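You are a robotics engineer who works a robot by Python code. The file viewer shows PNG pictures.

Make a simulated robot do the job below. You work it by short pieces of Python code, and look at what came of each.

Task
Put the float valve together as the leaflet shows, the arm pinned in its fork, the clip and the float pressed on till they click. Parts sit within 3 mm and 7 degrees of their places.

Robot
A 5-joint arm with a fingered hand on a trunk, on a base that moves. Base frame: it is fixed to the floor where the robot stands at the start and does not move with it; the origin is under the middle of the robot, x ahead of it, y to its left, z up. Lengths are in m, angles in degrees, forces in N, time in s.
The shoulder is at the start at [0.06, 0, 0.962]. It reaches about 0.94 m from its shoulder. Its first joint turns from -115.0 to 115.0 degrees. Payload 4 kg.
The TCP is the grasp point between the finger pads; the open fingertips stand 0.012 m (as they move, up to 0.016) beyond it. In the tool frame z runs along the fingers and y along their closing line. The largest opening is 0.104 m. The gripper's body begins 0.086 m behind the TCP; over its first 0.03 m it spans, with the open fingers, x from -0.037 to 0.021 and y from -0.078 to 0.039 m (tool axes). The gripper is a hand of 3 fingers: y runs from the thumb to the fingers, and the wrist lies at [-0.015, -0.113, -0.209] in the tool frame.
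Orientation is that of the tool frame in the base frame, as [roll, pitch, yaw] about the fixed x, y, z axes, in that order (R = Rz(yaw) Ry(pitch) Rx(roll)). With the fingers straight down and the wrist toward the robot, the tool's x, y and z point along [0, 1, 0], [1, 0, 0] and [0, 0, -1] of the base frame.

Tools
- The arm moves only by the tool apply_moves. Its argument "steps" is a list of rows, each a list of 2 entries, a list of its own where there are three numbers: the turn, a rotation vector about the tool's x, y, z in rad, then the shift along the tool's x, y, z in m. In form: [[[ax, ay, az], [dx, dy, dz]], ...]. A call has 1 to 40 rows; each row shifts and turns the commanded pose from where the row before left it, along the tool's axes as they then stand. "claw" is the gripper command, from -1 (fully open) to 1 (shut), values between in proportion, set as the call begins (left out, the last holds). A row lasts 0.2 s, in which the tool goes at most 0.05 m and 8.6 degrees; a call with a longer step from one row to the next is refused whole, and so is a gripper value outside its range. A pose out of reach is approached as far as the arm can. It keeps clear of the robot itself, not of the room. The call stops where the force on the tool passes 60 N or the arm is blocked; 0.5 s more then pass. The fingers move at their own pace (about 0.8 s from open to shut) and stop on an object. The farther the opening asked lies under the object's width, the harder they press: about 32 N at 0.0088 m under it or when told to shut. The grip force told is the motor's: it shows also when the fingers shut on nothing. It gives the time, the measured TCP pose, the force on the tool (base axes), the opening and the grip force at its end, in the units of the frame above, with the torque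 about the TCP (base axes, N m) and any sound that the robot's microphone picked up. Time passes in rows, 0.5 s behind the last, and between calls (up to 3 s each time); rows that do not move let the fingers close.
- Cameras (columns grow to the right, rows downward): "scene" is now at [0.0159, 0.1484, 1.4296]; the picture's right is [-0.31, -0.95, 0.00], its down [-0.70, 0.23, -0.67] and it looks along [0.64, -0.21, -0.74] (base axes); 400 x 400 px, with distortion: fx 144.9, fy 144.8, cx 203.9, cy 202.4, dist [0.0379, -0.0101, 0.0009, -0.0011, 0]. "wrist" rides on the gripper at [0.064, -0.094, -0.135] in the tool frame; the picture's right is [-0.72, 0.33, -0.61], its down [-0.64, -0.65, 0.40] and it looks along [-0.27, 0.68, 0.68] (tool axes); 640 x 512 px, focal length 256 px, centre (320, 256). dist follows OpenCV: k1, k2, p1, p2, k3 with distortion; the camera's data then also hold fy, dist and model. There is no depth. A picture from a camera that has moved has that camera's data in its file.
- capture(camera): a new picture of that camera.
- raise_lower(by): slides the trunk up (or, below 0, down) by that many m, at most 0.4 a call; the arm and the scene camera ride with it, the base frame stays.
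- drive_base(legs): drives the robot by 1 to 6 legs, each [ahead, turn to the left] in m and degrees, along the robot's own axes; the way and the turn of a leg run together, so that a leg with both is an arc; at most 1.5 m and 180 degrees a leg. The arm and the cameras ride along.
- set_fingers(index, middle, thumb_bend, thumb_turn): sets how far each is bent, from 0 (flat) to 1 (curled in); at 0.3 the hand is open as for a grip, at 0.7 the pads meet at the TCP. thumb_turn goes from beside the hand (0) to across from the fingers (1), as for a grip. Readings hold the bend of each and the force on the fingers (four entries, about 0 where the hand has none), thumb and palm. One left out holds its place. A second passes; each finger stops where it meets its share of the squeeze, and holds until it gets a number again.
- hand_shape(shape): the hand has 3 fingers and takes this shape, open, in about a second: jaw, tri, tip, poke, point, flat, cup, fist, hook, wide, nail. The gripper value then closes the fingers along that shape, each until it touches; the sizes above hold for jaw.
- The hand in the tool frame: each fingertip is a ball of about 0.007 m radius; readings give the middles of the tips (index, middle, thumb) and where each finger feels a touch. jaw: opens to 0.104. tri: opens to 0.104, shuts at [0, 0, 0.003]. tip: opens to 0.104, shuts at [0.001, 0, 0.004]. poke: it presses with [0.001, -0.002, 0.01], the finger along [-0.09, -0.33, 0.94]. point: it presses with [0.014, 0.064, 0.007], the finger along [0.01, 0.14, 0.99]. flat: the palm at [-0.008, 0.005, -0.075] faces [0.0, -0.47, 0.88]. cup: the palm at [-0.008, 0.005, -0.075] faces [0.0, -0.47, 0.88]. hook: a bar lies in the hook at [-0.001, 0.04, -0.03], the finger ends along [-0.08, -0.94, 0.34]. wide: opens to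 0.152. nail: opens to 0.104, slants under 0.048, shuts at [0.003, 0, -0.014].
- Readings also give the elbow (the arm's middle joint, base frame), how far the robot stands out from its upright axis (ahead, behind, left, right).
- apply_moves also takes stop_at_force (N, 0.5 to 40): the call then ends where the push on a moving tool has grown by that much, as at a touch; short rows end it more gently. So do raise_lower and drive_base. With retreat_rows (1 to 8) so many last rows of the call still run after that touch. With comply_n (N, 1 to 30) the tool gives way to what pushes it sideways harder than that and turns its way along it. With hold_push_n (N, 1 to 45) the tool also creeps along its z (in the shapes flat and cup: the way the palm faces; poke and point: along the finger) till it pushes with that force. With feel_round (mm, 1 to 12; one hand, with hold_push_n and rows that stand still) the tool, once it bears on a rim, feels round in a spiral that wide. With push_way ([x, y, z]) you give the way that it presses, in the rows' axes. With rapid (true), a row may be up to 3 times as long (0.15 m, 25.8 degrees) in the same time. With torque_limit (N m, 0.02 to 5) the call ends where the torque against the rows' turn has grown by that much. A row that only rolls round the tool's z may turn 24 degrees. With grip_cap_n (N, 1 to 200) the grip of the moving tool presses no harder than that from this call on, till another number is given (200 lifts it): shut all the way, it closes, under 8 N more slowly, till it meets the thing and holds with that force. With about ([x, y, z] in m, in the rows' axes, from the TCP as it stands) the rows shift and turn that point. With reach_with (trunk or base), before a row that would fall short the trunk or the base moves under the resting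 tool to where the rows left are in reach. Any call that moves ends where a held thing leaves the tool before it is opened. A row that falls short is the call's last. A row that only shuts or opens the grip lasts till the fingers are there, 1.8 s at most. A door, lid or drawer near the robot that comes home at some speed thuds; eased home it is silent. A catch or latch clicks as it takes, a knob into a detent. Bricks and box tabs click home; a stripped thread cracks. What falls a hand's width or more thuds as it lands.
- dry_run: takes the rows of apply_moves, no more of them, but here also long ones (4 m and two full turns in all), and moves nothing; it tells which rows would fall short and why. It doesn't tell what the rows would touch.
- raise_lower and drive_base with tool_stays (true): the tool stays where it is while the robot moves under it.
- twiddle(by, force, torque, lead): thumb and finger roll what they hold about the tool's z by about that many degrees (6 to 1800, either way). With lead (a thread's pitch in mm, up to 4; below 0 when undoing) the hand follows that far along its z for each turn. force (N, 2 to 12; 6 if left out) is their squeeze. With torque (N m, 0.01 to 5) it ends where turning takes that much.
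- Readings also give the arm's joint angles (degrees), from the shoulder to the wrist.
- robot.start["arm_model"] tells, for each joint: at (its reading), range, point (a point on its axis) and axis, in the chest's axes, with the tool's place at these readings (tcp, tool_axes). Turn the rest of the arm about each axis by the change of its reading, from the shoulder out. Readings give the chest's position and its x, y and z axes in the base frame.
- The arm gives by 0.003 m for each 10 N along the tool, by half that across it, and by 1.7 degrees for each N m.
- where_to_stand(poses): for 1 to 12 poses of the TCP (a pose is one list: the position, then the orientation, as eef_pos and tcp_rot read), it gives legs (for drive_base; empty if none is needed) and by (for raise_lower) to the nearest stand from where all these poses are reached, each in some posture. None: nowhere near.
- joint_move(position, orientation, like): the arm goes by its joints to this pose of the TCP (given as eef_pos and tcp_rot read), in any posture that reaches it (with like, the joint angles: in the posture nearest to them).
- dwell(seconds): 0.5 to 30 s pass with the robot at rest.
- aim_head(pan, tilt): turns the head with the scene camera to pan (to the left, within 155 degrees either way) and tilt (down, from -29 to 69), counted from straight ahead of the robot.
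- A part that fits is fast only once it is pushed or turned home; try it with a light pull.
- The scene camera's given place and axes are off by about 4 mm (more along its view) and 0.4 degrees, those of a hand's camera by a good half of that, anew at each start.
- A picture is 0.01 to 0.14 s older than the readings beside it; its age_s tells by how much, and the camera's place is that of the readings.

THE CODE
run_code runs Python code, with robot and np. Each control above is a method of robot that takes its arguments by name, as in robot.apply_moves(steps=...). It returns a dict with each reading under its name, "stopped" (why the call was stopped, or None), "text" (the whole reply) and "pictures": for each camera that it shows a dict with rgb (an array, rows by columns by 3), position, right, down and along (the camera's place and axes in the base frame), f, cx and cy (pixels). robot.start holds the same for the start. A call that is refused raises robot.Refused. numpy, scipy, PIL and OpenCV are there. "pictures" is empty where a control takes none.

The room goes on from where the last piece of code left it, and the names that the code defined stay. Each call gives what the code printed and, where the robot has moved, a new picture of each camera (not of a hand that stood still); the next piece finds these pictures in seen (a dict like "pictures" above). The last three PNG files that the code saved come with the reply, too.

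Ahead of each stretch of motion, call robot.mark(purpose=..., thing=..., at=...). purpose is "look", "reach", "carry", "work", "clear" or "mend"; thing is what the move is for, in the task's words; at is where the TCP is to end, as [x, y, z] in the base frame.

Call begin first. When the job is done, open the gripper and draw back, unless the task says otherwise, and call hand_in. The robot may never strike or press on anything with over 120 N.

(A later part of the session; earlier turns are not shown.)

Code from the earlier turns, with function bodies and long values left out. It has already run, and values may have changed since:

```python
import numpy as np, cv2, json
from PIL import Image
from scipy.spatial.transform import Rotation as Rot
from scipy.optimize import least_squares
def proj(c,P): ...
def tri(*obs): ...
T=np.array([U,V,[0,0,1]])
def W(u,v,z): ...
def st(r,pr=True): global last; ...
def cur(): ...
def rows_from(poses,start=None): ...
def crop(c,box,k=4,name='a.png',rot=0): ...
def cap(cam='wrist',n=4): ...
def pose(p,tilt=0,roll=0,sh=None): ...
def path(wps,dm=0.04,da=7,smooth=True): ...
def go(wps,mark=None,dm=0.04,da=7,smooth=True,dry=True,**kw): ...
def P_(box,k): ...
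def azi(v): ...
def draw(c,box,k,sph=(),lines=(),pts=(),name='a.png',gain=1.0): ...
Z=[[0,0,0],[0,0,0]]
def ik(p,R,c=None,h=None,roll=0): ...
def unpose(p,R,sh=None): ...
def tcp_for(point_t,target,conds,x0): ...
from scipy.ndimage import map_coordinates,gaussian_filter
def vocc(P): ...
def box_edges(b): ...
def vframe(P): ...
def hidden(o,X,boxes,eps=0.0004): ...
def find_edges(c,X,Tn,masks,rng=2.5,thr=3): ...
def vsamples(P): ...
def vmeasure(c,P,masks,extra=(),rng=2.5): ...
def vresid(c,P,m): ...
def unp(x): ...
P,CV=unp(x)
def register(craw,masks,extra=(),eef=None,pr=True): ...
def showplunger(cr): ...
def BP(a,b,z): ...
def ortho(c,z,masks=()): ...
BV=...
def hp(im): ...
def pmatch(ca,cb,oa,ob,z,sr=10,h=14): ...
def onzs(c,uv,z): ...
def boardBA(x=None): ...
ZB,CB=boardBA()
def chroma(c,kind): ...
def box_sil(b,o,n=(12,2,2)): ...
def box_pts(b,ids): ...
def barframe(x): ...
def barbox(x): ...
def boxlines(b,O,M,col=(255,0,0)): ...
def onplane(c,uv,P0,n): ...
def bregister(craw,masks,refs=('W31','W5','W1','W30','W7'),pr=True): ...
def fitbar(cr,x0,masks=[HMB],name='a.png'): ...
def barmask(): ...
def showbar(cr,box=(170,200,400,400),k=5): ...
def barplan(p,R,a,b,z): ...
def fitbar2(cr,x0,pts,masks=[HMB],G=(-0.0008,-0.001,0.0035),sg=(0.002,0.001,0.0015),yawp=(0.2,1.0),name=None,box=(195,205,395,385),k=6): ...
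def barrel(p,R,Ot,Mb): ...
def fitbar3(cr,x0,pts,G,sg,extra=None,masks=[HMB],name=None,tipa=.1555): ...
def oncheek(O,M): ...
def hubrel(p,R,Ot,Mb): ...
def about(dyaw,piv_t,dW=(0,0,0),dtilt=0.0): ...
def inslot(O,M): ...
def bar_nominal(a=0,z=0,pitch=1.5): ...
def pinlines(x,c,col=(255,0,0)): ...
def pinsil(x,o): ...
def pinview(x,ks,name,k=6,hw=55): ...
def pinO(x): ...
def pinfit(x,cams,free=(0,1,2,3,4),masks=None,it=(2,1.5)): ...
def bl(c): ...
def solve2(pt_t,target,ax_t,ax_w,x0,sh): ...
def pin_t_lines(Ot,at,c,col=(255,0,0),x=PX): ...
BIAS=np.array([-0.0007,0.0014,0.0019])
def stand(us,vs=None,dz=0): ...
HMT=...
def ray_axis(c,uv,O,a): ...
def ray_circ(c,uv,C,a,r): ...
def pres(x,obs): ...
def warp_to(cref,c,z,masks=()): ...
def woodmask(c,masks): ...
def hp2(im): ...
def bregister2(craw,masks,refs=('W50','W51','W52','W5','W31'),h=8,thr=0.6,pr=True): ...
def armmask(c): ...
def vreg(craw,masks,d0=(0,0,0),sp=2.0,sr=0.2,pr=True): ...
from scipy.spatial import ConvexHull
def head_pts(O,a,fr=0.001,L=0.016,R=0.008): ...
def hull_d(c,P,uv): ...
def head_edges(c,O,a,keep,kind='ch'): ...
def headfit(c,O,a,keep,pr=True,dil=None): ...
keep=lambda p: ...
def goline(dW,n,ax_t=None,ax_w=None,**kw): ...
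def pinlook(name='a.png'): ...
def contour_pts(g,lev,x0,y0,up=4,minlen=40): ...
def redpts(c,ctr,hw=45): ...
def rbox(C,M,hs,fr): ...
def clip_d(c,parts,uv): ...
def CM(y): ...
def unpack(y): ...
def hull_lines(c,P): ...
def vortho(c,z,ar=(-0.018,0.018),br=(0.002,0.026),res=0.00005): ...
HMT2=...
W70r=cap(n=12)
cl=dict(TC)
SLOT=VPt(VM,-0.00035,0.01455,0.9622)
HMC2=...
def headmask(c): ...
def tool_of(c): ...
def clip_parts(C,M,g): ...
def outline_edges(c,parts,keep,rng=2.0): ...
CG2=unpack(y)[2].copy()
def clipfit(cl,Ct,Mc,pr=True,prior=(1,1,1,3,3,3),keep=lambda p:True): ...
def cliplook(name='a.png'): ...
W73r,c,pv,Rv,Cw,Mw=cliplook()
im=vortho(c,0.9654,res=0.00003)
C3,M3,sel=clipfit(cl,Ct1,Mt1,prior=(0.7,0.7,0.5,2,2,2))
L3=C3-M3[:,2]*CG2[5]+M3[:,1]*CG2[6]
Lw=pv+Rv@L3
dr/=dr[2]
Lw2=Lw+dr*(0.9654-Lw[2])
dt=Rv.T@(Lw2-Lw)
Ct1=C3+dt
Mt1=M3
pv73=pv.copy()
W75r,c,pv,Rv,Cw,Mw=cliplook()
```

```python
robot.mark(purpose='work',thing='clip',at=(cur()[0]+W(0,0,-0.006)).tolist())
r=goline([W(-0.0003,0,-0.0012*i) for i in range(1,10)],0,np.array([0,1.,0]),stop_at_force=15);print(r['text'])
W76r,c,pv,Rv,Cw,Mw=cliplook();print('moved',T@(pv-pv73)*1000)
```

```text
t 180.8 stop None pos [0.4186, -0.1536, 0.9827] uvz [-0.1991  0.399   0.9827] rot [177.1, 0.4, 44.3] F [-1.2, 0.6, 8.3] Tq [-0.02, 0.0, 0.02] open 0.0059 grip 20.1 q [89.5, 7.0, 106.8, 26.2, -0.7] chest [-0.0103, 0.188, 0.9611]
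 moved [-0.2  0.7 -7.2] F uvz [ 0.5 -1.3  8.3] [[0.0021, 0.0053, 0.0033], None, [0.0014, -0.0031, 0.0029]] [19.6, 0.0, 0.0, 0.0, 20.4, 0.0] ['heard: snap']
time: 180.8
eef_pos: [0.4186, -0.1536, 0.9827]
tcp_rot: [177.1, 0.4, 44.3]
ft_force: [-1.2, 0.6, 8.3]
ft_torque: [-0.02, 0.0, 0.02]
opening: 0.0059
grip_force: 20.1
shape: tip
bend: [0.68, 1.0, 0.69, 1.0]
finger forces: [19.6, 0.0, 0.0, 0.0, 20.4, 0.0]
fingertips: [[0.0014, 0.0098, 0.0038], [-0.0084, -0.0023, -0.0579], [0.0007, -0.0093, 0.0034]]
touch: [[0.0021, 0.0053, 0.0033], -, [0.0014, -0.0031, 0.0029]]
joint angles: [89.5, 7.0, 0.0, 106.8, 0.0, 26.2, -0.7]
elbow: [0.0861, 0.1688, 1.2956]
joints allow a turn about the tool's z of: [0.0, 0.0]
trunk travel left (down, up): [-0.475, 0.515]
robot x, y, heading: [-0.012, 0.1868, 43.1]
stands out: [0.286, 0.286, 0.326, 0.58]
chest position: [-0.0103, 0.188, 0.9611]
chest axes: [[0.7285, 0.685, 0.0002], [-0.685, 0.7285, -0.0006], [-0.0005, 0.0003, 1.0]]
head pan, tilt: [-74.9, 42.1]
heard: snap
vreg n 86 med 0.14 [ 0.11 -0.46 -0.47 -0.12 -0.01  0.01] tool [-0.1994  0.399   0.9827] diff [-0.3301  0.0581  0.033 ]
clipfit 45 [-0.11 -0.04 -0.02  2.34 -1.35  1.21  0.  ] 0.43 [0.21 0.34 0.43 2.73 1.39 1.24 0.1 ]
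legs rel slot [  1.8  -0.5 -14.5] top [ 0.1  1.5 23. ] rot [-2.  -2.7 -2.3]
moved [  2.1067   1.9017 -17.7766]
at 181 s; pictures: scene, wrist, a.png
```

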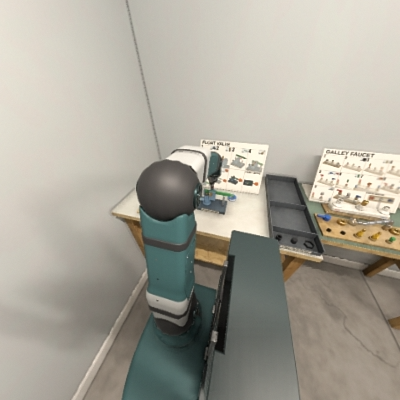

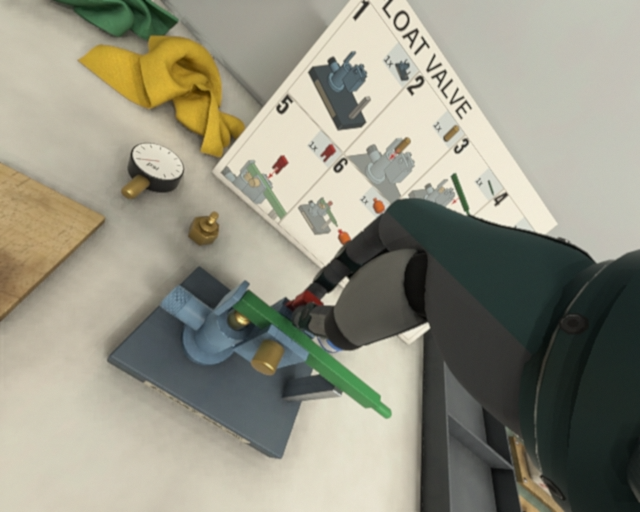

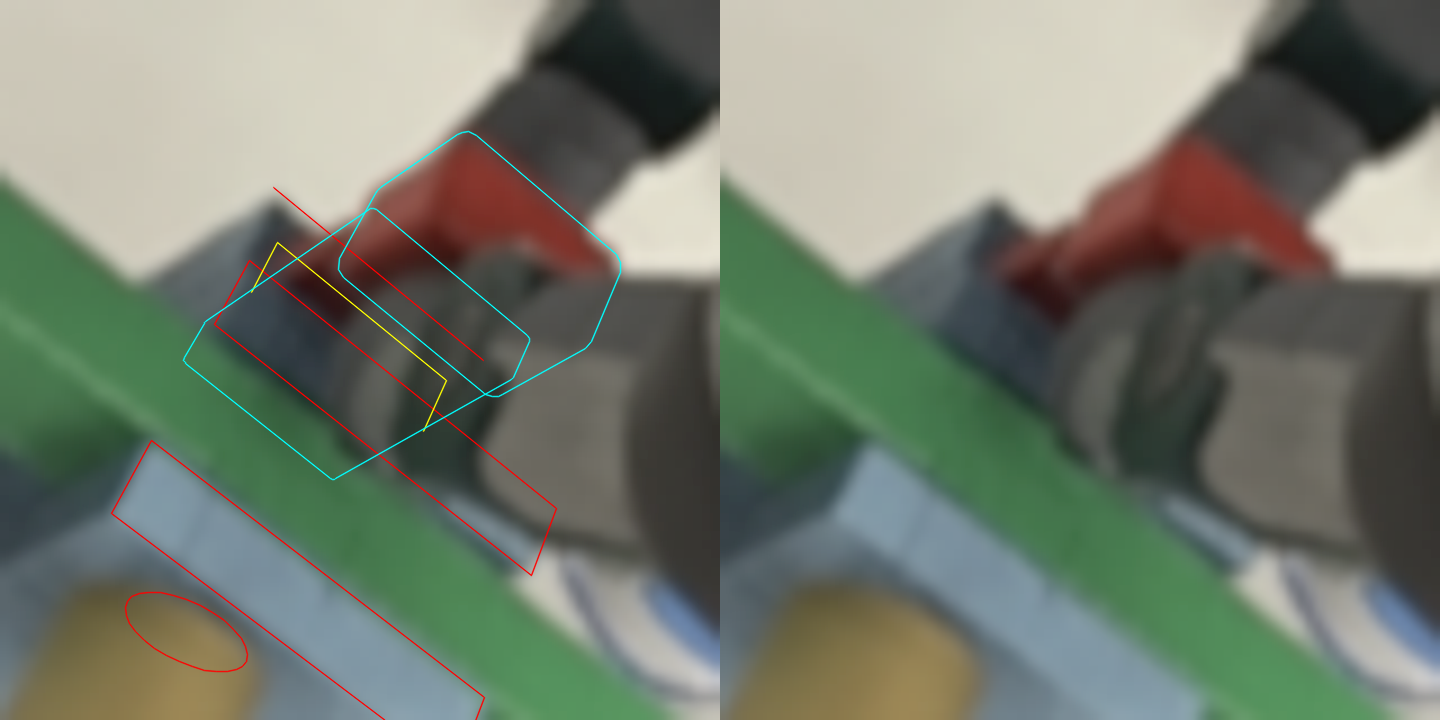

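```python
z0=pv[2]
robot.mark(purpose='work',thing='clip',at=(cur()[0]+W(0,0,0.001)).tolist())
r=goline([W(0,0,0.0017),W(0,0,0.0034)],0,np.array([0,1.,0]))
r=goline([W(0,0,0.0007*i) for i in range(1,5)],0,np.array([0,1.,0]),stop_at_force=3)
W77r,c,pv,Rv,Cw,Mw=cliplook();print('rose',(pv[2]-z0)*1000)
```

```text
t 181.6 stop None pos [0.4183, -0.1535, 0.9832] uvz [-0.1989  0.3987  0.9832] rot [177.1, 0.3, 44.2] F [0.6, -1.8, 2.8] Tq [-0.06, -0.01, 0.0] open 0.0059 grip 20.0 q [89.5, 6.9, 106.7, 26.5, -0.7] chest [-0.01, 0.1878, 0.961]
 moved [ 0.1 -0.3  0.5] F uvz [0.8 1.7 2.8] [[0.0016, 0.0058, 0.0038], None, [0.0009, -0.0041, 0.0029]] [19.3, 0.1, 0.0, 0.1, 19.2, 0.0] []
t 183.3 stop stopped in row 4: the force on the tool changed by as much as was asked; the commanded pose now lies on the row's line, as far along as the tool got pos [0.4189, -0.1523, 0.9851] uvz [-0.2002  0.3982  0.9851] rot [177.2, 0.4, 44.3] F [0.8, 0.1, -0.6] Tq [-0.06, -0.02, 0.0] open 0.0059 grip 19.6 q [89.5, 6.8, 106.7, 26.7, -0.7] chest [-0.0098, 0.1876, 0.9611]
 moved [-1.3 -0.5  1.9] F uvz [-0.7  0.5 -0.6] [[0.0014, 0.006, 0.0036], None, [0.0011, -0.0041, 0.003]] [19.0, 0.0, 0.1, 0.0, 18.5, 0.1] []
vreg n 86 med 0.15 [-0.25 -0.28  0.3  -0.12 -0.08  0.06] tool [-0.1992  0.3987  0.9835] diff [ 0.9414  0.4113 -1.5776]
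clipfit 41 [ 0.   -0.52  0.17 -0.42  0.84  0.11  0.  ] 0.27 [0.22 0.37 0.48 1.45 1.11 1.09 0.1 ]
legs rel slot [  0.7   0.1 -14. ] top [ 0.3  0.4 23.6] rot [ 0.6 -0.6 -1.1]
rose 0.7893873012402297
at 183 s; pictures: scene, wrist, a.png
```

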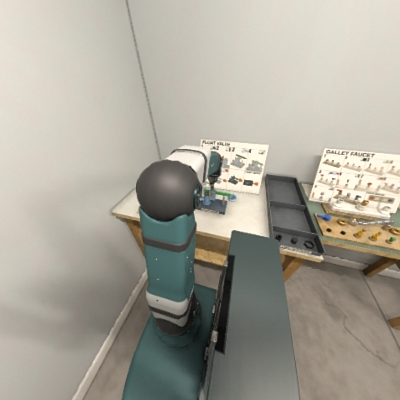

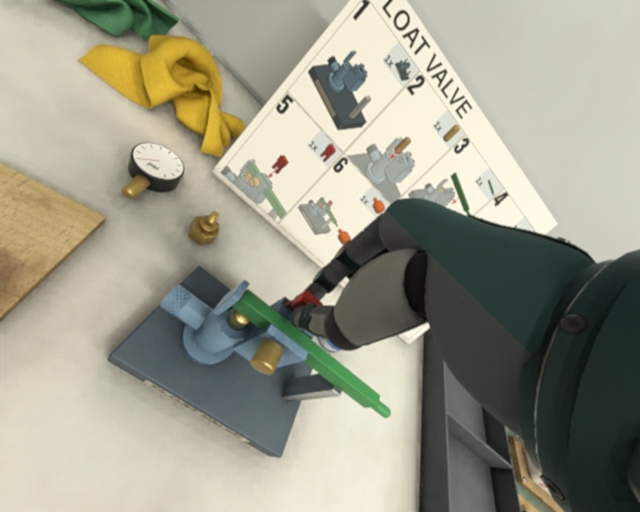

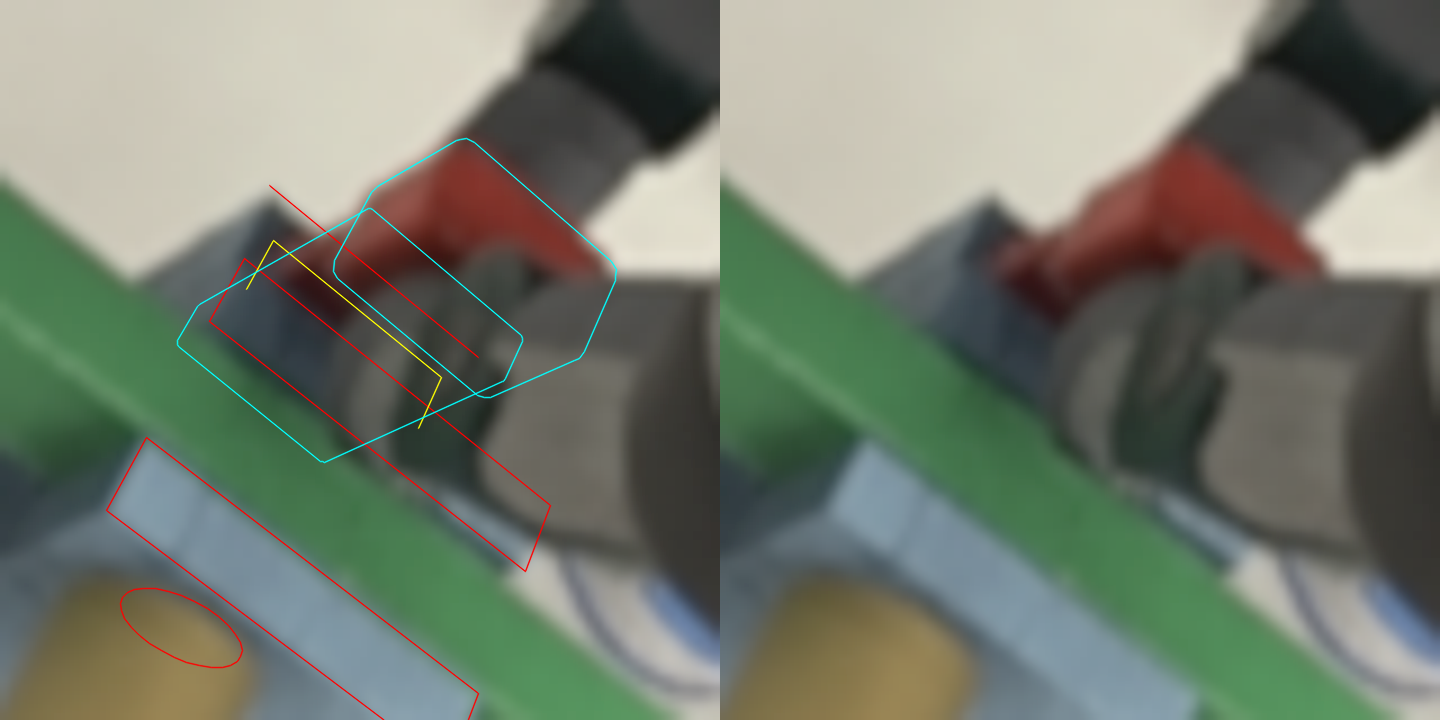

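```python
r=goline([W(0,0,0.0008*i) for i in range(1,4)],0,np.array([0,1.,0]),stop_at_force=3)
W78r,c,pv,Rv,Cw,Mw=cliplook();print('rose',(pv[2]-z0)*1000)
ims=[]
FL0=W(-0.375,0.31,0.885)
for k in CB:
    m=proj(CB[k],FL0)[0].astype(int);print(k,m,(T@CB[k]['position']).round(2),end='; ')
```

```text
t 184.5 stop stopped in row 3: the force on the tool changed by as much as was asked; the commanded pose now lies on the row's line, as far along as the tool got pos [0.419, -0.1524, 0.9851] uvz [-0.2002  0.3984  0.9851] rot [177.2, 0.4, 44.3] F [-0.7, 0.5, -1.4] Tq [-0.02, 0.04, 0.02] open 0.0059 grip 19.4 q [89.5, 6.9, 106.6, 26.7, -0.7] chest [-0.0098, 0.1876, 0.9611]
 moved [-0.   0.1  0. ] F uvz [ 0.2 -0.8 -1.4] [[0.002, 0.0054, 0.004], None, [0.0009, -0.0039, 0.0026]] [18.3, 0.1, 0.0, 0.1, 18.8, 0.0] []
vreg n 87 med 0.14 [-0.27 -0.44  0.41 -0.17 -0.07  0.08] tool [-0.1993  0.3988  0.9836] diff [ 0.937   0.4639 -1.5335]
clipfit 43 [ 0.08 -0.69  0.2   0.57 -0.24  0.03  0.  ] 0.36 [0.23 0.39 0.51 1.57 1.06 1.1  0.1 ]
legs rel slot [  1.2  -0.4 -14. ] top [ 0.1  0.5 23.6] rot [-0.4 -1.7 -1.1]
rose 0.8334879663973727
W1 [ 53 409] [-0.41  0.27  1.25]; W4 [ 56 262] [-0.26  0.28  1.13]; W5 [269 408] [-0.4   0.21  1.11]; W6 [325 721] [-0.51  0.17  1.06]; W7 [378 779] [-0.51  0.17  1.03]; W9 [347 741] [-0.51  0.17  1.05]; W24 [-26 315] [-0.29  0.28  1.11]; W30 [210 438] [-0.46  0.29  1.14]; W31 [351 494] [-0.54  0.26  1.06]; W32 [411 518] [-0.54  0.25  1.02]; W50 [156 602] [-0.42  0.13  1.02]; W51 [170 646] [-0.42  0.14  0.99]; W52 [169 644] [-0.42  0.15  0.98]; W53 [169 644] [-0.42  0.15  0.98]; W54 [160 622] [-0.42  0.14  0.99]; W55 [151 626] [-0.39  0.11  0.97]; W56 [131 652] [-0.39  0.14  0.94]; W57 [134 682] [-0.39  0.15  0.94]; W58 [135 681] [-0.39  0.15  0.94]; W68 [353 390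] [-0.52  0.16  1.08]; W69 [391 375] [-0.51  0.17  1.03];
at 184 s; pictures: scene, wrist, a.png
```

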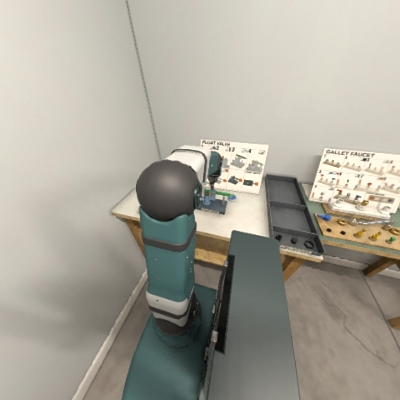

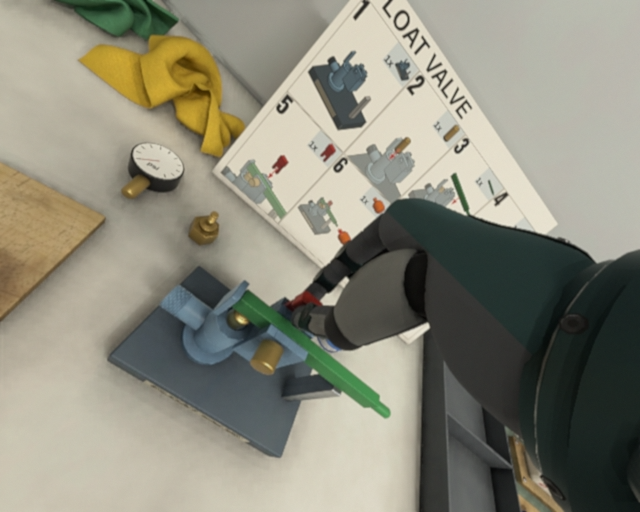

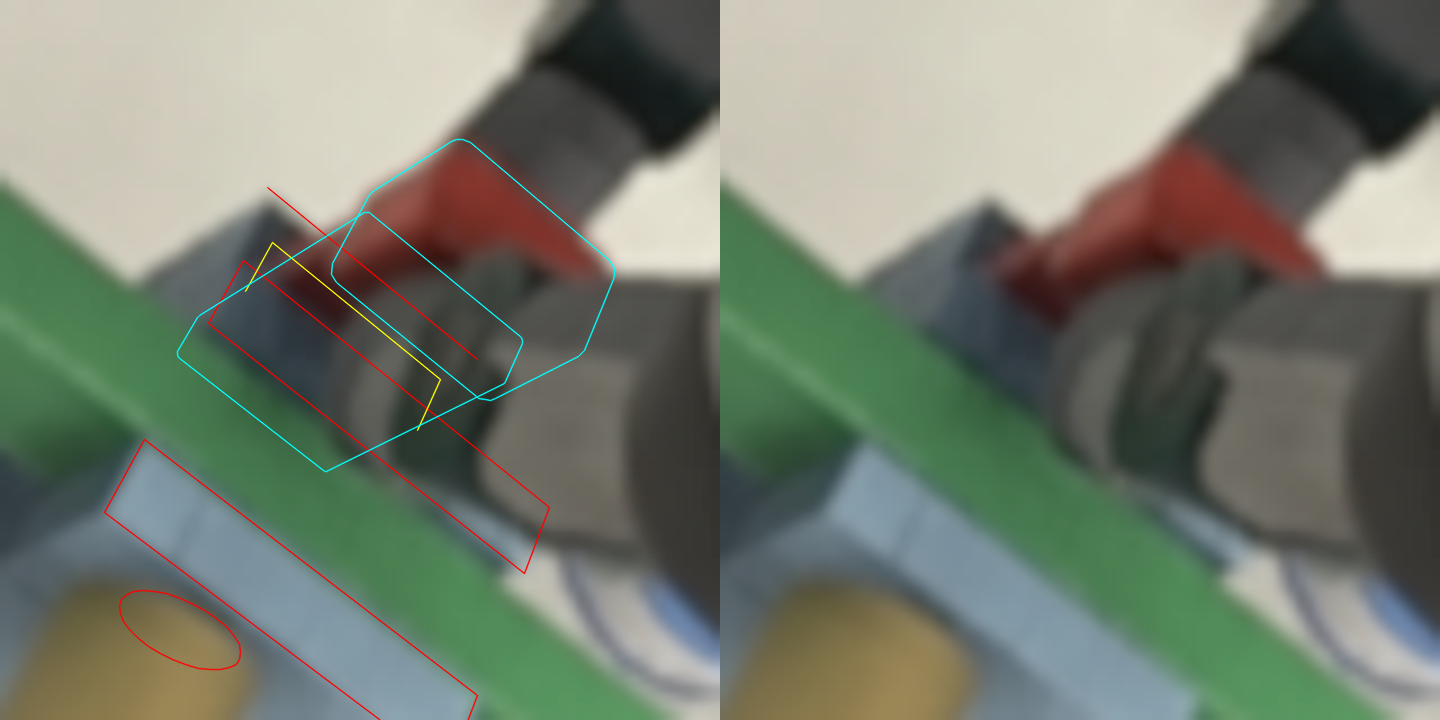

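```python
c,_,_=bregister2(W70r,[HMC2],refs=('W68','W69'));CB['W70']=c
FC={k:CB[k] for k in ('W1','W4','W5','W30','W68','W69','W70')};FC.update({k:CV[k] for k in ('W60','W65','W67')})
ims=[]
for k in ['W1','W4','W5','W30','W68','W70','W60','W65','W67']:
    m=proj(FC[k],FL0)[0].astype(int);x0=int(np.clip(m[0]-72,0,640-144));y0=int(np.clip(m[1]-72,0,512-144));print(k,x0,y0);ims.append(draw(FC[k],(x0,y0,x0+144,y0+144),3,name=None))
Image.fromarray(np.vstack([np.hstack(ims[i:i+3]) for i in (0,3,6)])).save('b.png')
crop(W70r,(305,330,365,380),14,'a.png');crop(W55r,(175,462,255,512),10,'c.png')
```

```text
Traceback (most recent call last):
  File "code160", line 1, in <module>
    c,_,_=bregister2(W70r,[HMC2],refs=('W68','W69'));CB['W70']=c
          ~~~~~~~~~~^^^^^^^^^^^^^^^^^^^^^^^^^^^^^^^^
  File "code124", line 20, in bregister2
    im,m,X=warp_to(CB[k],c,ZB,BV[k][1]);A=hp2(np.clip(im,0,255))
                              ~~^^^
KeyError: 'W69'
at 184 s; pictures: none, as the robot has not moved
```

```python
BV['W69']=(None,[HMT2])
c,_,_=bregister2(W70r,[HMC2],refs=('W68','W69'));CB['W70']=c
FC={k:CB[k] for k in ('W1','W4','W5','W30','W68','W69','W70')};FC.update({k:CV[k] for k in ('W60','W65','W67')})
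ims=[]
for k in ['W1','W4','W5','W30','W68','W70','W60','W65','W67']:
    m=proj(FC[k],FL0)[0].astype(int);x0=int(np.clip(m[0]-72,0,640-144));y0=int(np.clip(m[1]-72,0,512-144));print(k,x0,y0);ims.append(draw(FC[k],(x0,y0,x0+144,y0+144),3,name=None))
Image.fromarray(np.vstack([np.hstack(ims[i:i+3]) for i in (0,3,6)])).save('b.png')
crop(W70r,(305,330,365,380),14,'a.png');crop(W55r,(175,462,255,512),10,'c.png')
```

```text
breg2 n 546 med px 0.07 [-1.17  2.58 -3.76 -0.02 -0.11 -0.19] tool [-0.4692  0.282   0.927 ]
W1 0 337
W4 0 190
W5 197 336
W30 138 366
W68 281 318
W70 291 306
W60 306 95
W65 244 58
W67 223 39
at 184 s; pictures: b.png, a.png, c.png
```

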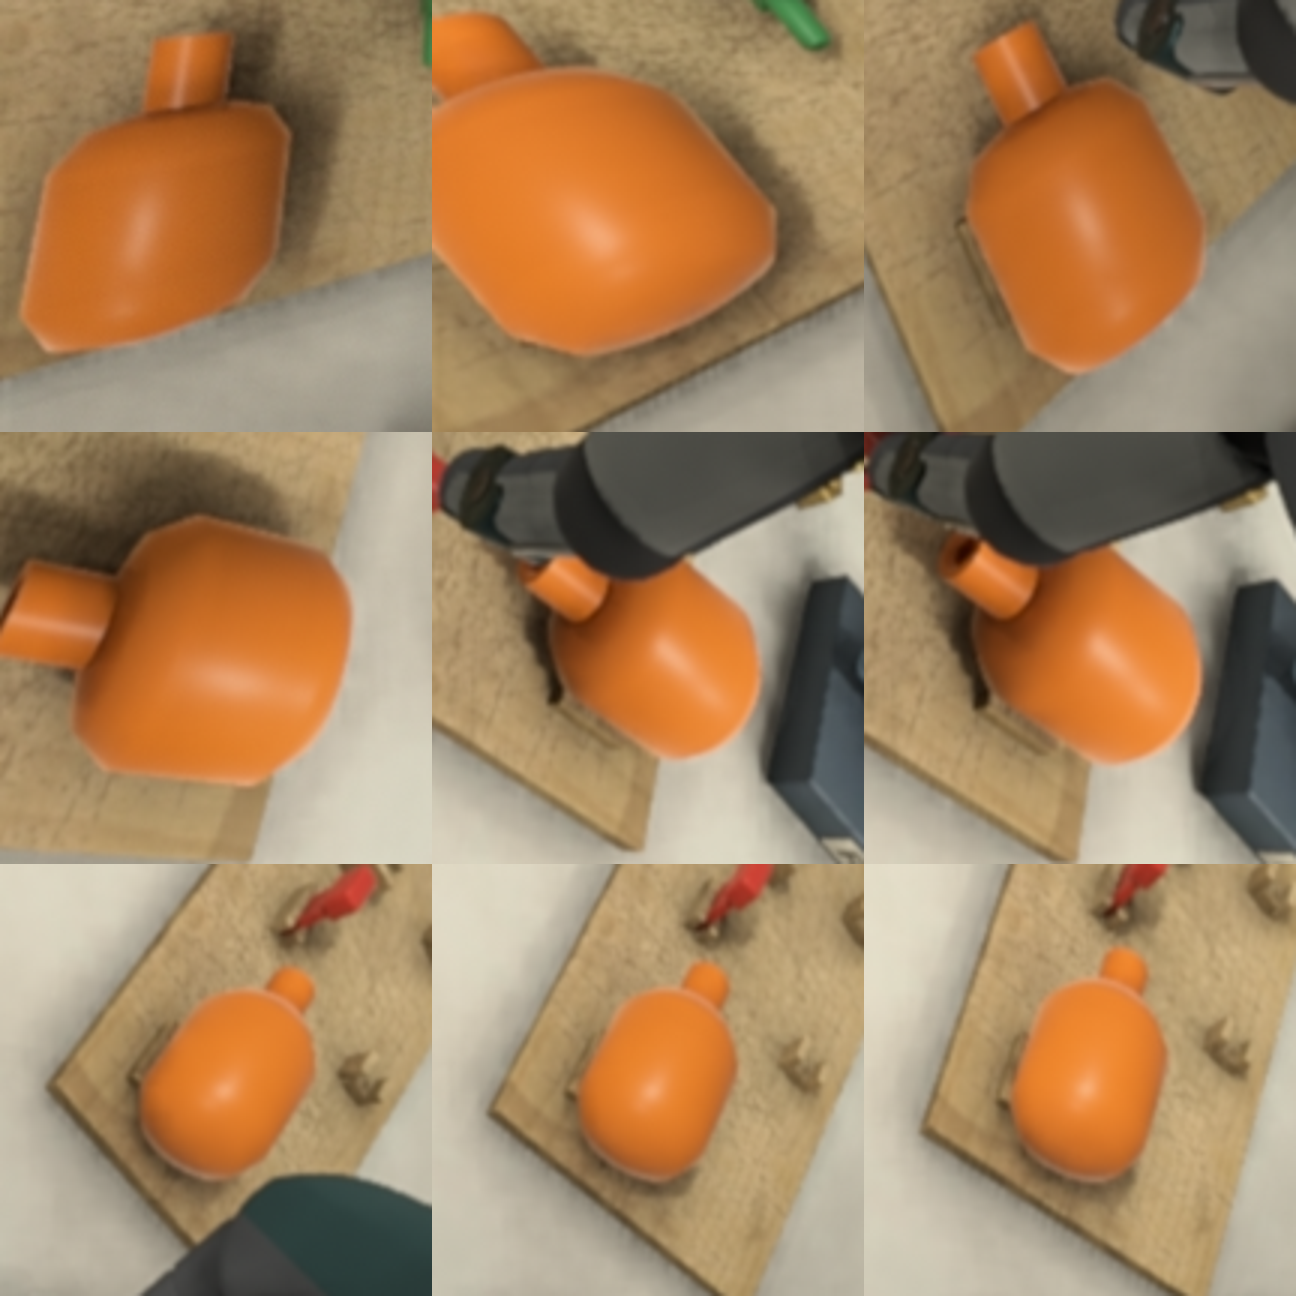

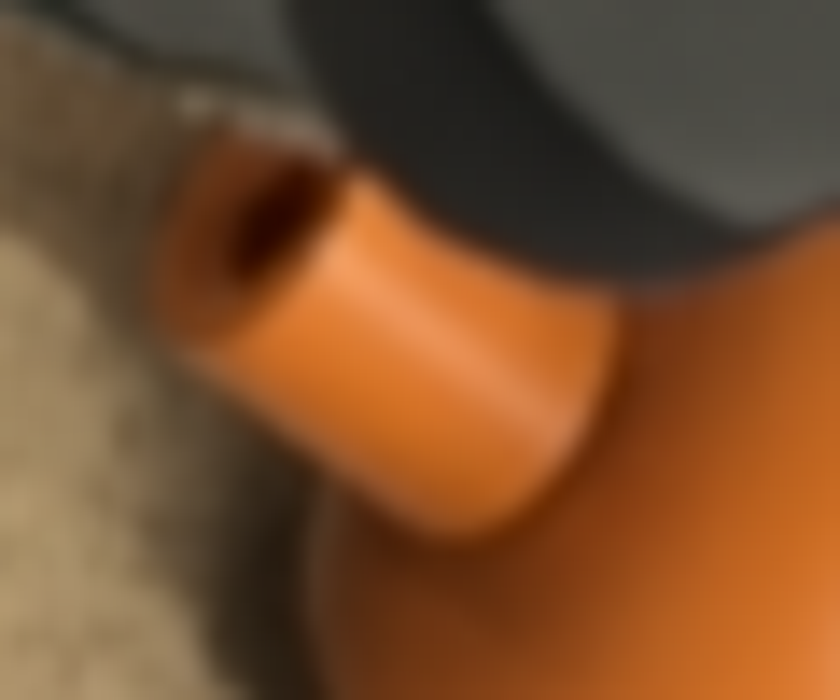

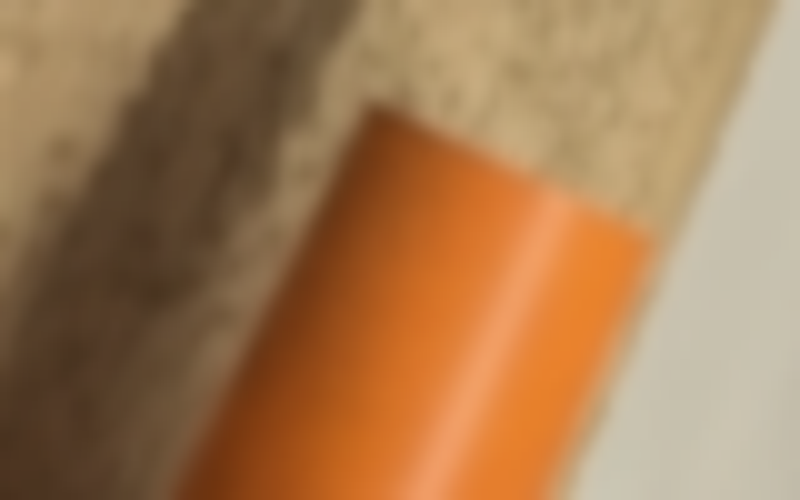

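```python
TT=np.linspace(0,2*np.pi,64,endpoint=False)[:,None]
def lathe(Om,ax,prof):
    e1=np.cross(ax,[0.01,0.02,1.]);e1/=np.linalg.norm(e1);e2=np.cross(ax,e1);ring=np.cos(TT)*e1+np.sin(TT)*e2
    return np.vstack([Om+ax*s+r*ring for s,r in prof])
def float_parts(Om,ax,g):
    """Om mouth centre; ax from mouth into the body; g=[rn,ln,s1,r1,s2,R,s3,s4,r4,s5,r5]"""
    return [lathe(Om,ax,[(0,g[0]),(g[1]+0.002,g[0])]),lathe(Om,ax,[(g[1],g[0]),(g[2],g[3]),(g[4],g[5]),(g[6],g[5]),(g[7],g[8]),(g[9],g[10])])]
def orange(c):
    f=c['rgb'].astype(float);return (f[...,0]-f[...,2])/(f[...,0]+f[...,1]+f[...,2]+10)
def or_edges(c,parts,keep=lambda p:True,rng=2.5,step=1.5):
    f=gaussian_filter(c['rgb'].astype(float),(0.4,0.4,0));ds=np.arange(-rng-.5,rng+.51,.125);out=[]
    for j,P in enumerate(parts):
        q=proj(c,P);hl=q[ConvexHull(q).vertices];hl=np.vstack([hl,hl[:1]]);s=np.r_[0,np.cumsum(np.linalg.norm(np.diff(hl,axis=0),axis=1))];ss=np.arange(0,s[-1],step)
        Q=np.stack([np.interp(ss,s,hl[:,i]) for i in (0,1)],1);tg=np.roll(Q,-1,0)-np.roll(Q,1,0);tg/=np.linalg.norm(tg,axis=1)[:,None];n=np.stack([tg[:,1],-tg[:,0]],1)
        dO=np.min([hull_d(c,o,Q) for i,o in enumerate(parts) if i!=j],0)
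        for p_,n_,do in zip(Q,n,dO):
            if do<1 or not keep(p_) or not(rng+2<p_[0]<638-rng and rng+2<p_[1]<510-rng): continue
            qq=p_+n_*ds[:,None]-.5;pr=np.stack([map_coordinates(f[...,ch],[qq[:,1],qq[:,0]],order=1) for ch in range(3)],1)
            g=pr[:,0]-1.2*pr[:,1];gi,go_=g[:4].mean(),g[-4:].mean();ci,co=pr[:4].mean(0),pr[-4:].mean(0)
            if ci[0]<1.45*ci[1] or co[0]>1.42*co[1] or gi-go_<18: continue
            gp=(g[:-4]-g[4:]);h=go_+0.5*(g[max(0,gp.argmax()+2-12)]-go_);i=np.where((g[:-1]>=h)&(g[1:]<h))[0]
            if len(i)==1: i=i[0];out.append(p_+n_*(ds[i]+.125*(g[i]-h)/(g[i]-g[i+1])))
    return np.array(out).reshape(-1,2)
pa=P_((305,330),14);pm,e=tri((FC['W70'],np.array(pa(255,240))),(FC['W5'],np.array((197+(1008-864)/3,336+38/3))),(FC['W1'],np.array((192/3,337+35/3))));print(T@pm,e)
def funpack(y): return W(*y[:3])*1e-3,T.T@Rot.from_euler('ZY',[y[3],-y[4]],degrees=True).apply([1,0,0]),y[5:16]*1e-3
y=np.r_[T@pm*1000,12.4,0,7.7,20,26,20,35,26,65,75,20,80,8,0.]
Hm={'W68':HMT2,'W69':HMT2,'W70':HMC2}
def kp(k): return (lambda p:cv2.pointPolygonTest(Hm[k],(float(p[0]),float(p[1])),True)<-7) if k in Hm else (lambda p:True)
for rg in (7,5,3,2,2):
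    pr_=float_parts(*funpack(y));sel={k:or_edges(FC[k],pr_,kp(k),rg,2.5) for k in FC}
    def f(y):
        pr=float_parts(*funpack(y));return np.r_[np.concatenate([(clip_d(FC[k],pr,sel[k])-y[16])/0.4 for k in sel if len(sel[k])]),(y[15]-8)/5,y[16]/0.1]
    r=least_squares(f,y,loss='soft_l1',max_nfev=15);y=r.x;print(len(r.fun),np.median(np.abs(r.fun))*.4,y.round(1))
FY=y.copy();FO,FA,FG=funpack(y);ims=[]
for k in ['W1','W4','W5','W30','W68','W70','W60','W65','W67']:
    m=proj(FC[k],FL0)[0].astype(int);x0=int(np.clip(m[0]-72,0,640-144));y0=int(np.clip(m[1]-72,0,512-144));ims.append(draw(FC[k],(x0,y0,x0+144,y0+144),3,lines=[(hull_lines(FC[k],P),(0,255,255)) for P in float_parts(FO,FA,FG)],name=None))
Image.fromarray(np.vstack([np.hstack(ims[i:i+3]) for i in (0,3,6)])).save('b.png')
```

```text
[-0.427   0.2994  0.8871] [array([ 0.6, -1.8]), array([-2.1,  0.6]), array([0.2, 0.8])]
893 0.3068322715611549 [-427.4  299.8  886.7   12.4    0.6    9.6   20.7   25.4   21.1   35.3   27.    70.4   79.9   20.9   83.7   10.2   -0.2]
961 0.3067774389278056 [-427.6  299.8  886.7   12.5    0.6    9.8   21.    25.3   21.1   35.4   27.2   70.9   80.8   20.8   84.1   11.    -0.5]
943 0.2743389288549847 [-427.4  299.8  886.8   12.5    0.6    9.7   20.9   25.3   21.1   35.2   27.1   70.6   80.5   20.7   83.7   11.1   -0.3]
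866 0.21789368803661802 [-427.3  299.7  887.    12.5    0.4    9.5   21.    25.2   20.7   34.9   26.8   70.4   80.1   20.5   83.    12.2   -0. ]
860 0.22806623754981104 [-427.2  299.7  887.2   12.5    0.4    9.4   21.1   25.3   20.7   34.8   26.8   70.3   80.    20.3   82.9   12.    -0. ]
at 184 s; pictures: b.png
```

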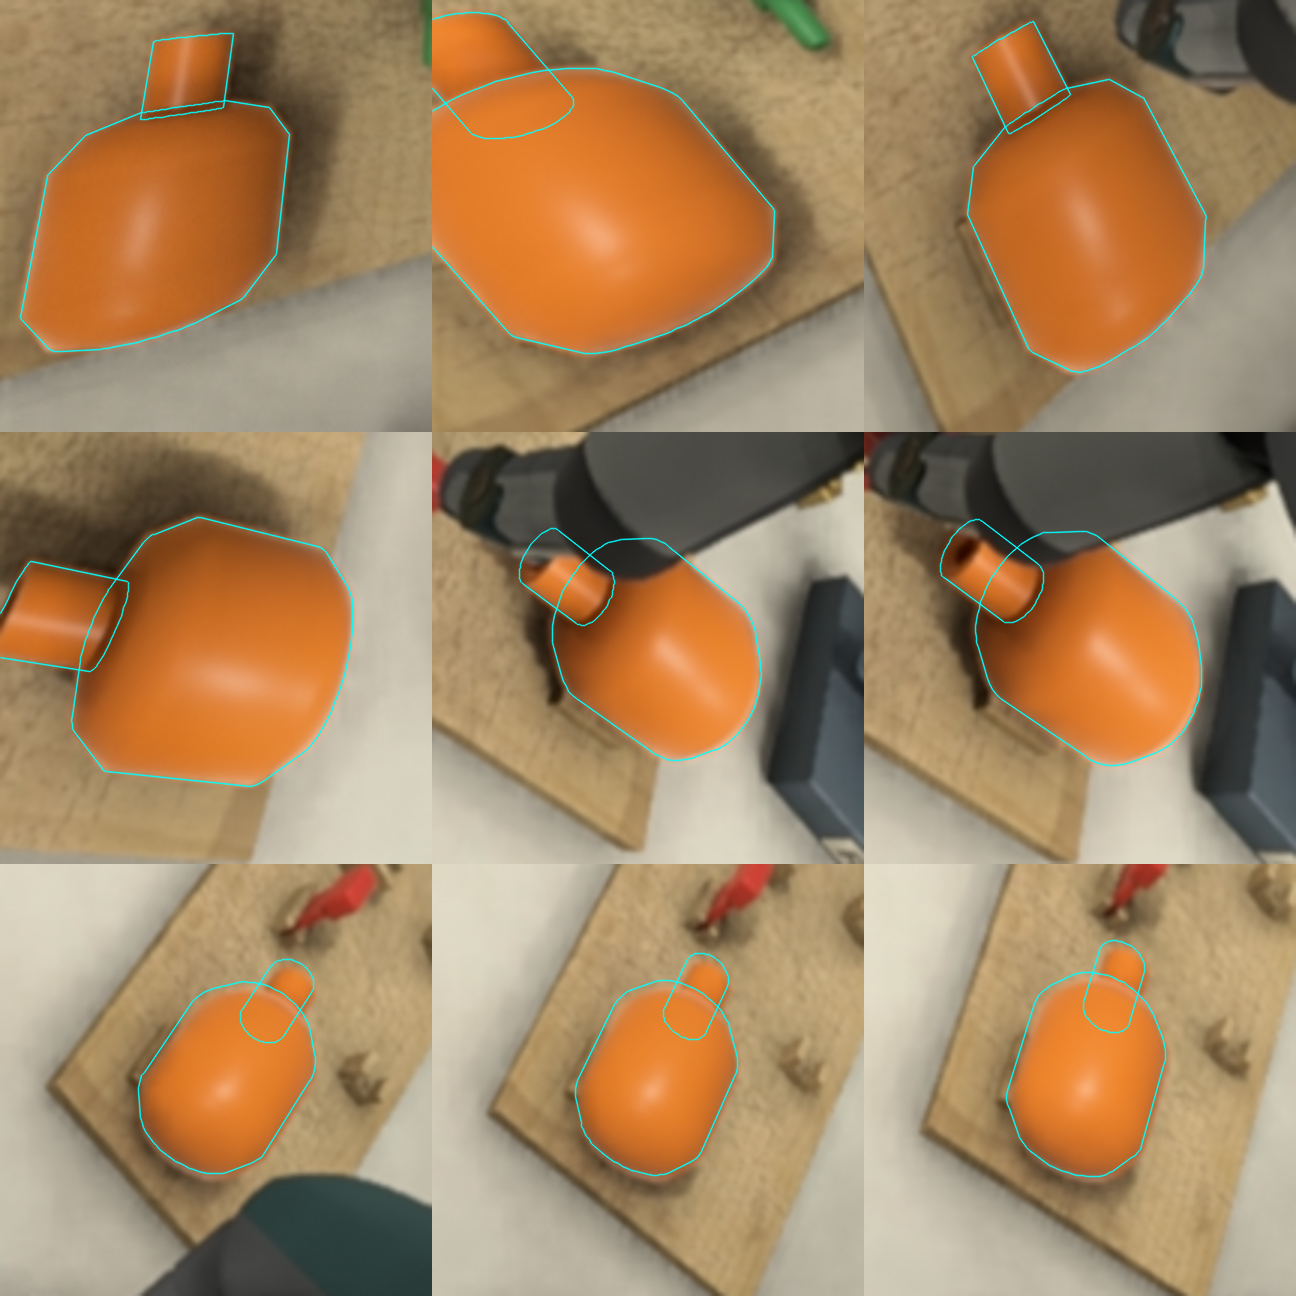

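```python
FGP=FO+FA*0.0525;FA0=np.r_[FA[:2],0]/np.linalg.norm(FA[:2]);PT=np.array([-0.0003,0,0.0035])
lat=np.cross([0,0,1],FA0)
p,x=tcp_for(PT+BIAS,FGP,lambda Q:[Q[:,1]@FA0,Q[2,1]-np.radians(1.5)],[0,-10]);R=pose(p,*x)[1];print(x,R.T@FA0,ik(p,R,roll=x[1]))
p0,R0=cur();t0,r0,_=unpose(p0,R0)
robot.mark(purpose='clear',thing='clip',at=(p0+[0,0,0.03]).tolist())
ps=path([(p0+W(0,0,0.024),t0,r0),(p0+W(-0.05,-0.025,0.036),t0,r0-3),(p-R[:,2]*0.075,x[0],x[1])],0.03,6)
print([(T@q[0]).round(3).tolist() for q in ps])
rw=rows_from(ps);print(robot.dry_run(steps=rw)['text'])
r=st(robot.apply_moves(steps=[Z,Z]+rw[:3],claw=0.3)) if False else None
```

```text
[ 1.965 10.31 ] [-0.9936  0.     -0.1126] [ 69.1   6.  123.8  11.2  10.3]
[[-0.2, 0.398, 1.004], [-0.206, 0.396, 1.014], [-0.234, 0.382, 1.02], [-0.263, 0.367, 1.021], [-0.29, 0.352, 1.016], [-0.315, 0.339, 1.006], [-0.337, 0.327, 0.993], [-0.355, 0.317, 0.979], [-0.367, 0.309, 0.967]]
every row is in reach
fingertips at the last pose, as now bent (base frame): [[0.488, 0.023, 0.963], [0.467, 0.016, 1.023], [0.472, 0.033, 0.963]]
at 184 s; pictures: scene, wrist
```

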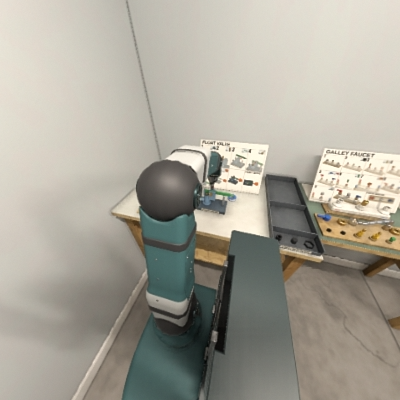

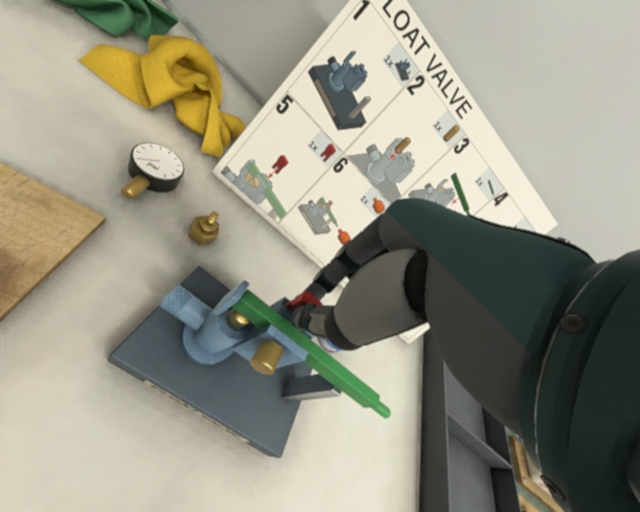

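```python
robot.mark(purpose='clear',thing='clip',at=ps[1][0].tolist())
r=st(robot.apply_moves(steps=[Z,Z]+rw,claw=0.2))
robot.mark(purpose='reach',thing='float',at=p.tolist())
r=st(robot.hand_shape(shape='tri'));print(r['fingertips'])
W80r=cap(n=8);c,pv,Rv=bregister2(W80r,[HMT],refs=('W68','W5','W30','W1'));CB['W80']=c;BV['W80']=(None,[HMT]);print('diff',T@(pv-cur()[0])*1000,'float in tool',(Rv.T@(FGP-pv)-BIAS)*1000,Rv.T@FA0)
draw(c,(180,230,380,430),5,lines=[(hull_lines(c,P),(0,255,255)) for P in float_parts(FO,FA,FG)],name='a.png');
```

```text
t 188.2 stop None pos [0.4785, 0.0265, 0.967] uvz [-0.3662  0.3091  0.967 ] rot [178.5, -6.3, 55.3] F [-0.5, 0.5, 0.0] Tq [0.0, 0.0, 0.0] open 0.0405 grip 0.0 q [70.1, -0.6, 118.3, 23.3, 10.1] chest [-0.0099, 0.1877, 0.961]
t 189.1 stop None pos [0.4789, 0.0269, 0.9673] uvz [-0.3668  0.3091  0.9673] rot [178.5, -6.3, 55.3] F [0.3, -0.3, 0.2] Tq [0.0, 0.0, 0.02] open 0.1002 grip 0.0 q [70.0, -0.5, 118.2, 23.4, 10.1] chest [-0.0098, 0.1877, 0.961]
[[0.0078, 0.0575, 0.0033], [-0.0087, 0.0517, 0.0057], [-0.0005, -0.0586, 0.0022]]
breg2 n 777 med px 0.06 [ 0.21  2.54 -2.11  0.04 -0.19 -0.12] tool [-0.3659  0.3067  0.9668]
diff [ 0.9033 -2.3632 -0.5273] float in tool [ 0.9059  3.0802 78.0088] [-0.994   0.0084 -0.1089]
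at 189 s; pictures: scene, wrist, a.png
```

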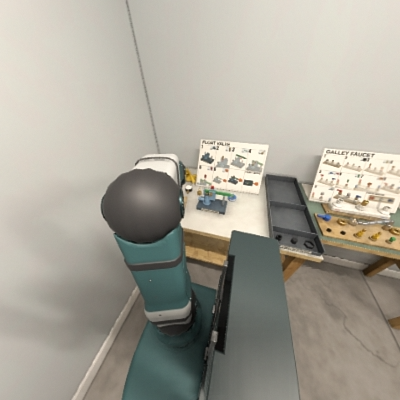

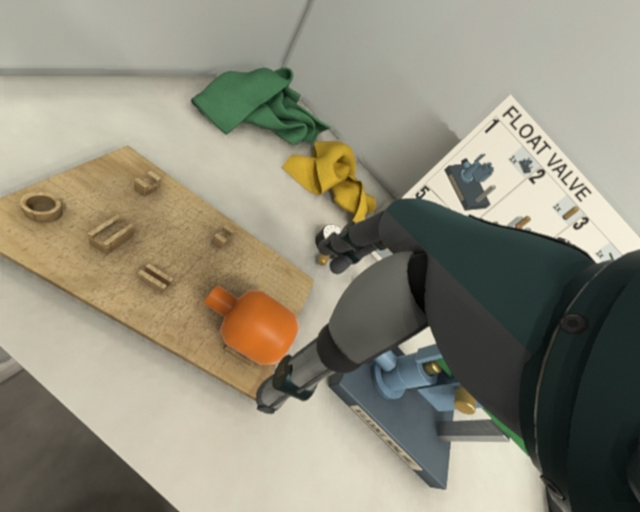

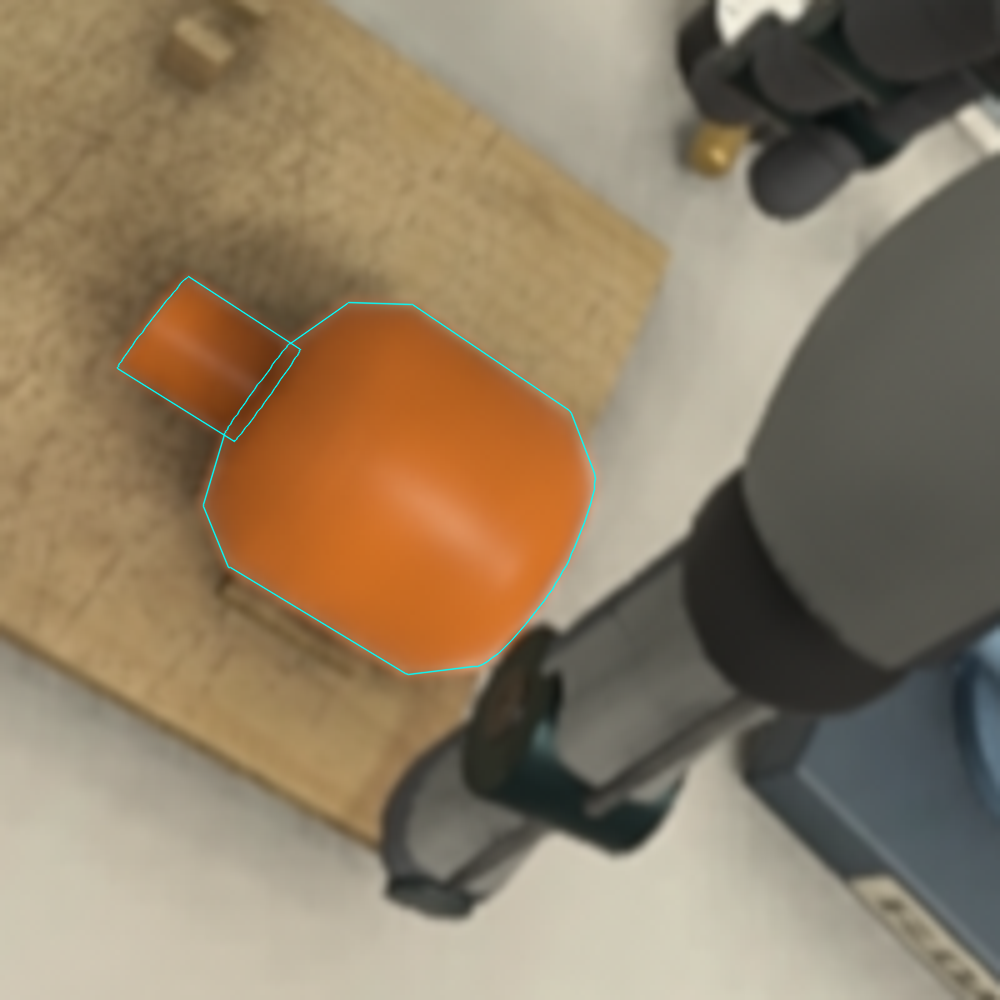

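```python
off=cur()[0]-pv;dR=cur()[1]@Rv.T
p,x=tcp_for(PT+BIAS-[0,0,0.0005],FGP,lambda Q:[Q[:,1]@(dR@FA0),Q[2,1]-np.radians(1.5)],[2,10]);pg=p+off
r=go([(pg,x[0],x[1])],mark=('reach','float'),dm=0.018,claw=-0.4);print(r['fingertips'],r.get('touch'))
W81r=cap(n=8);c,pv,Rv=bregister2(W81r,[HMT,HMT2],refs=('W68','W80','W69'));CB['W81']=c;print('diff',T@(pv-cur()[0])*1000,'float in tool',(Rv.T@(FGP-pv)-BIAS)*1000,Rv.T@FA0)
draw(c,(200,210,400,410),5,lines=[(hull_lines(c,P),(0,255,255)) for P in float_parts(FO,FA,FG)],name='a.png');
```

```text
t 190.6 stop None pos [0.4872, 0.0308, 0.893] uvz [-0.3755  0.3119  0.893 ] rot [178.7, -6.7, 55.6] F [0.3, -0.5, 0.0] Tq [0.03, 0.0, 0.01] open 0.0699 grip 0.0 q [69.2, 6.5, 123.4, 11.2, 10.8] chest [-0.0099, 0.1877, 0.961]
 rows 5 err mm [1.4 0.1 0. ] deg [0.2 0.1 0.2]
[[0.0095, 0.0427, 0.0041], [-0.0082, 0.0426, 0.0042], [-0.0004, -0.0425, 0.0034]] None
breg2 n 1170 med px 0.07 [-0.03  2.43 -2.44 -0.04 -0.19 -0.14] tool [-0.375   0.3092  0.892 ]
diff [ 0.5605 -2.712  -1.0217] float in tool [0.7479 0.542  2.6614] [-0.9932  0.0022 -0.1165]
at 191 s; pictures: scene, wrist, a.png
```

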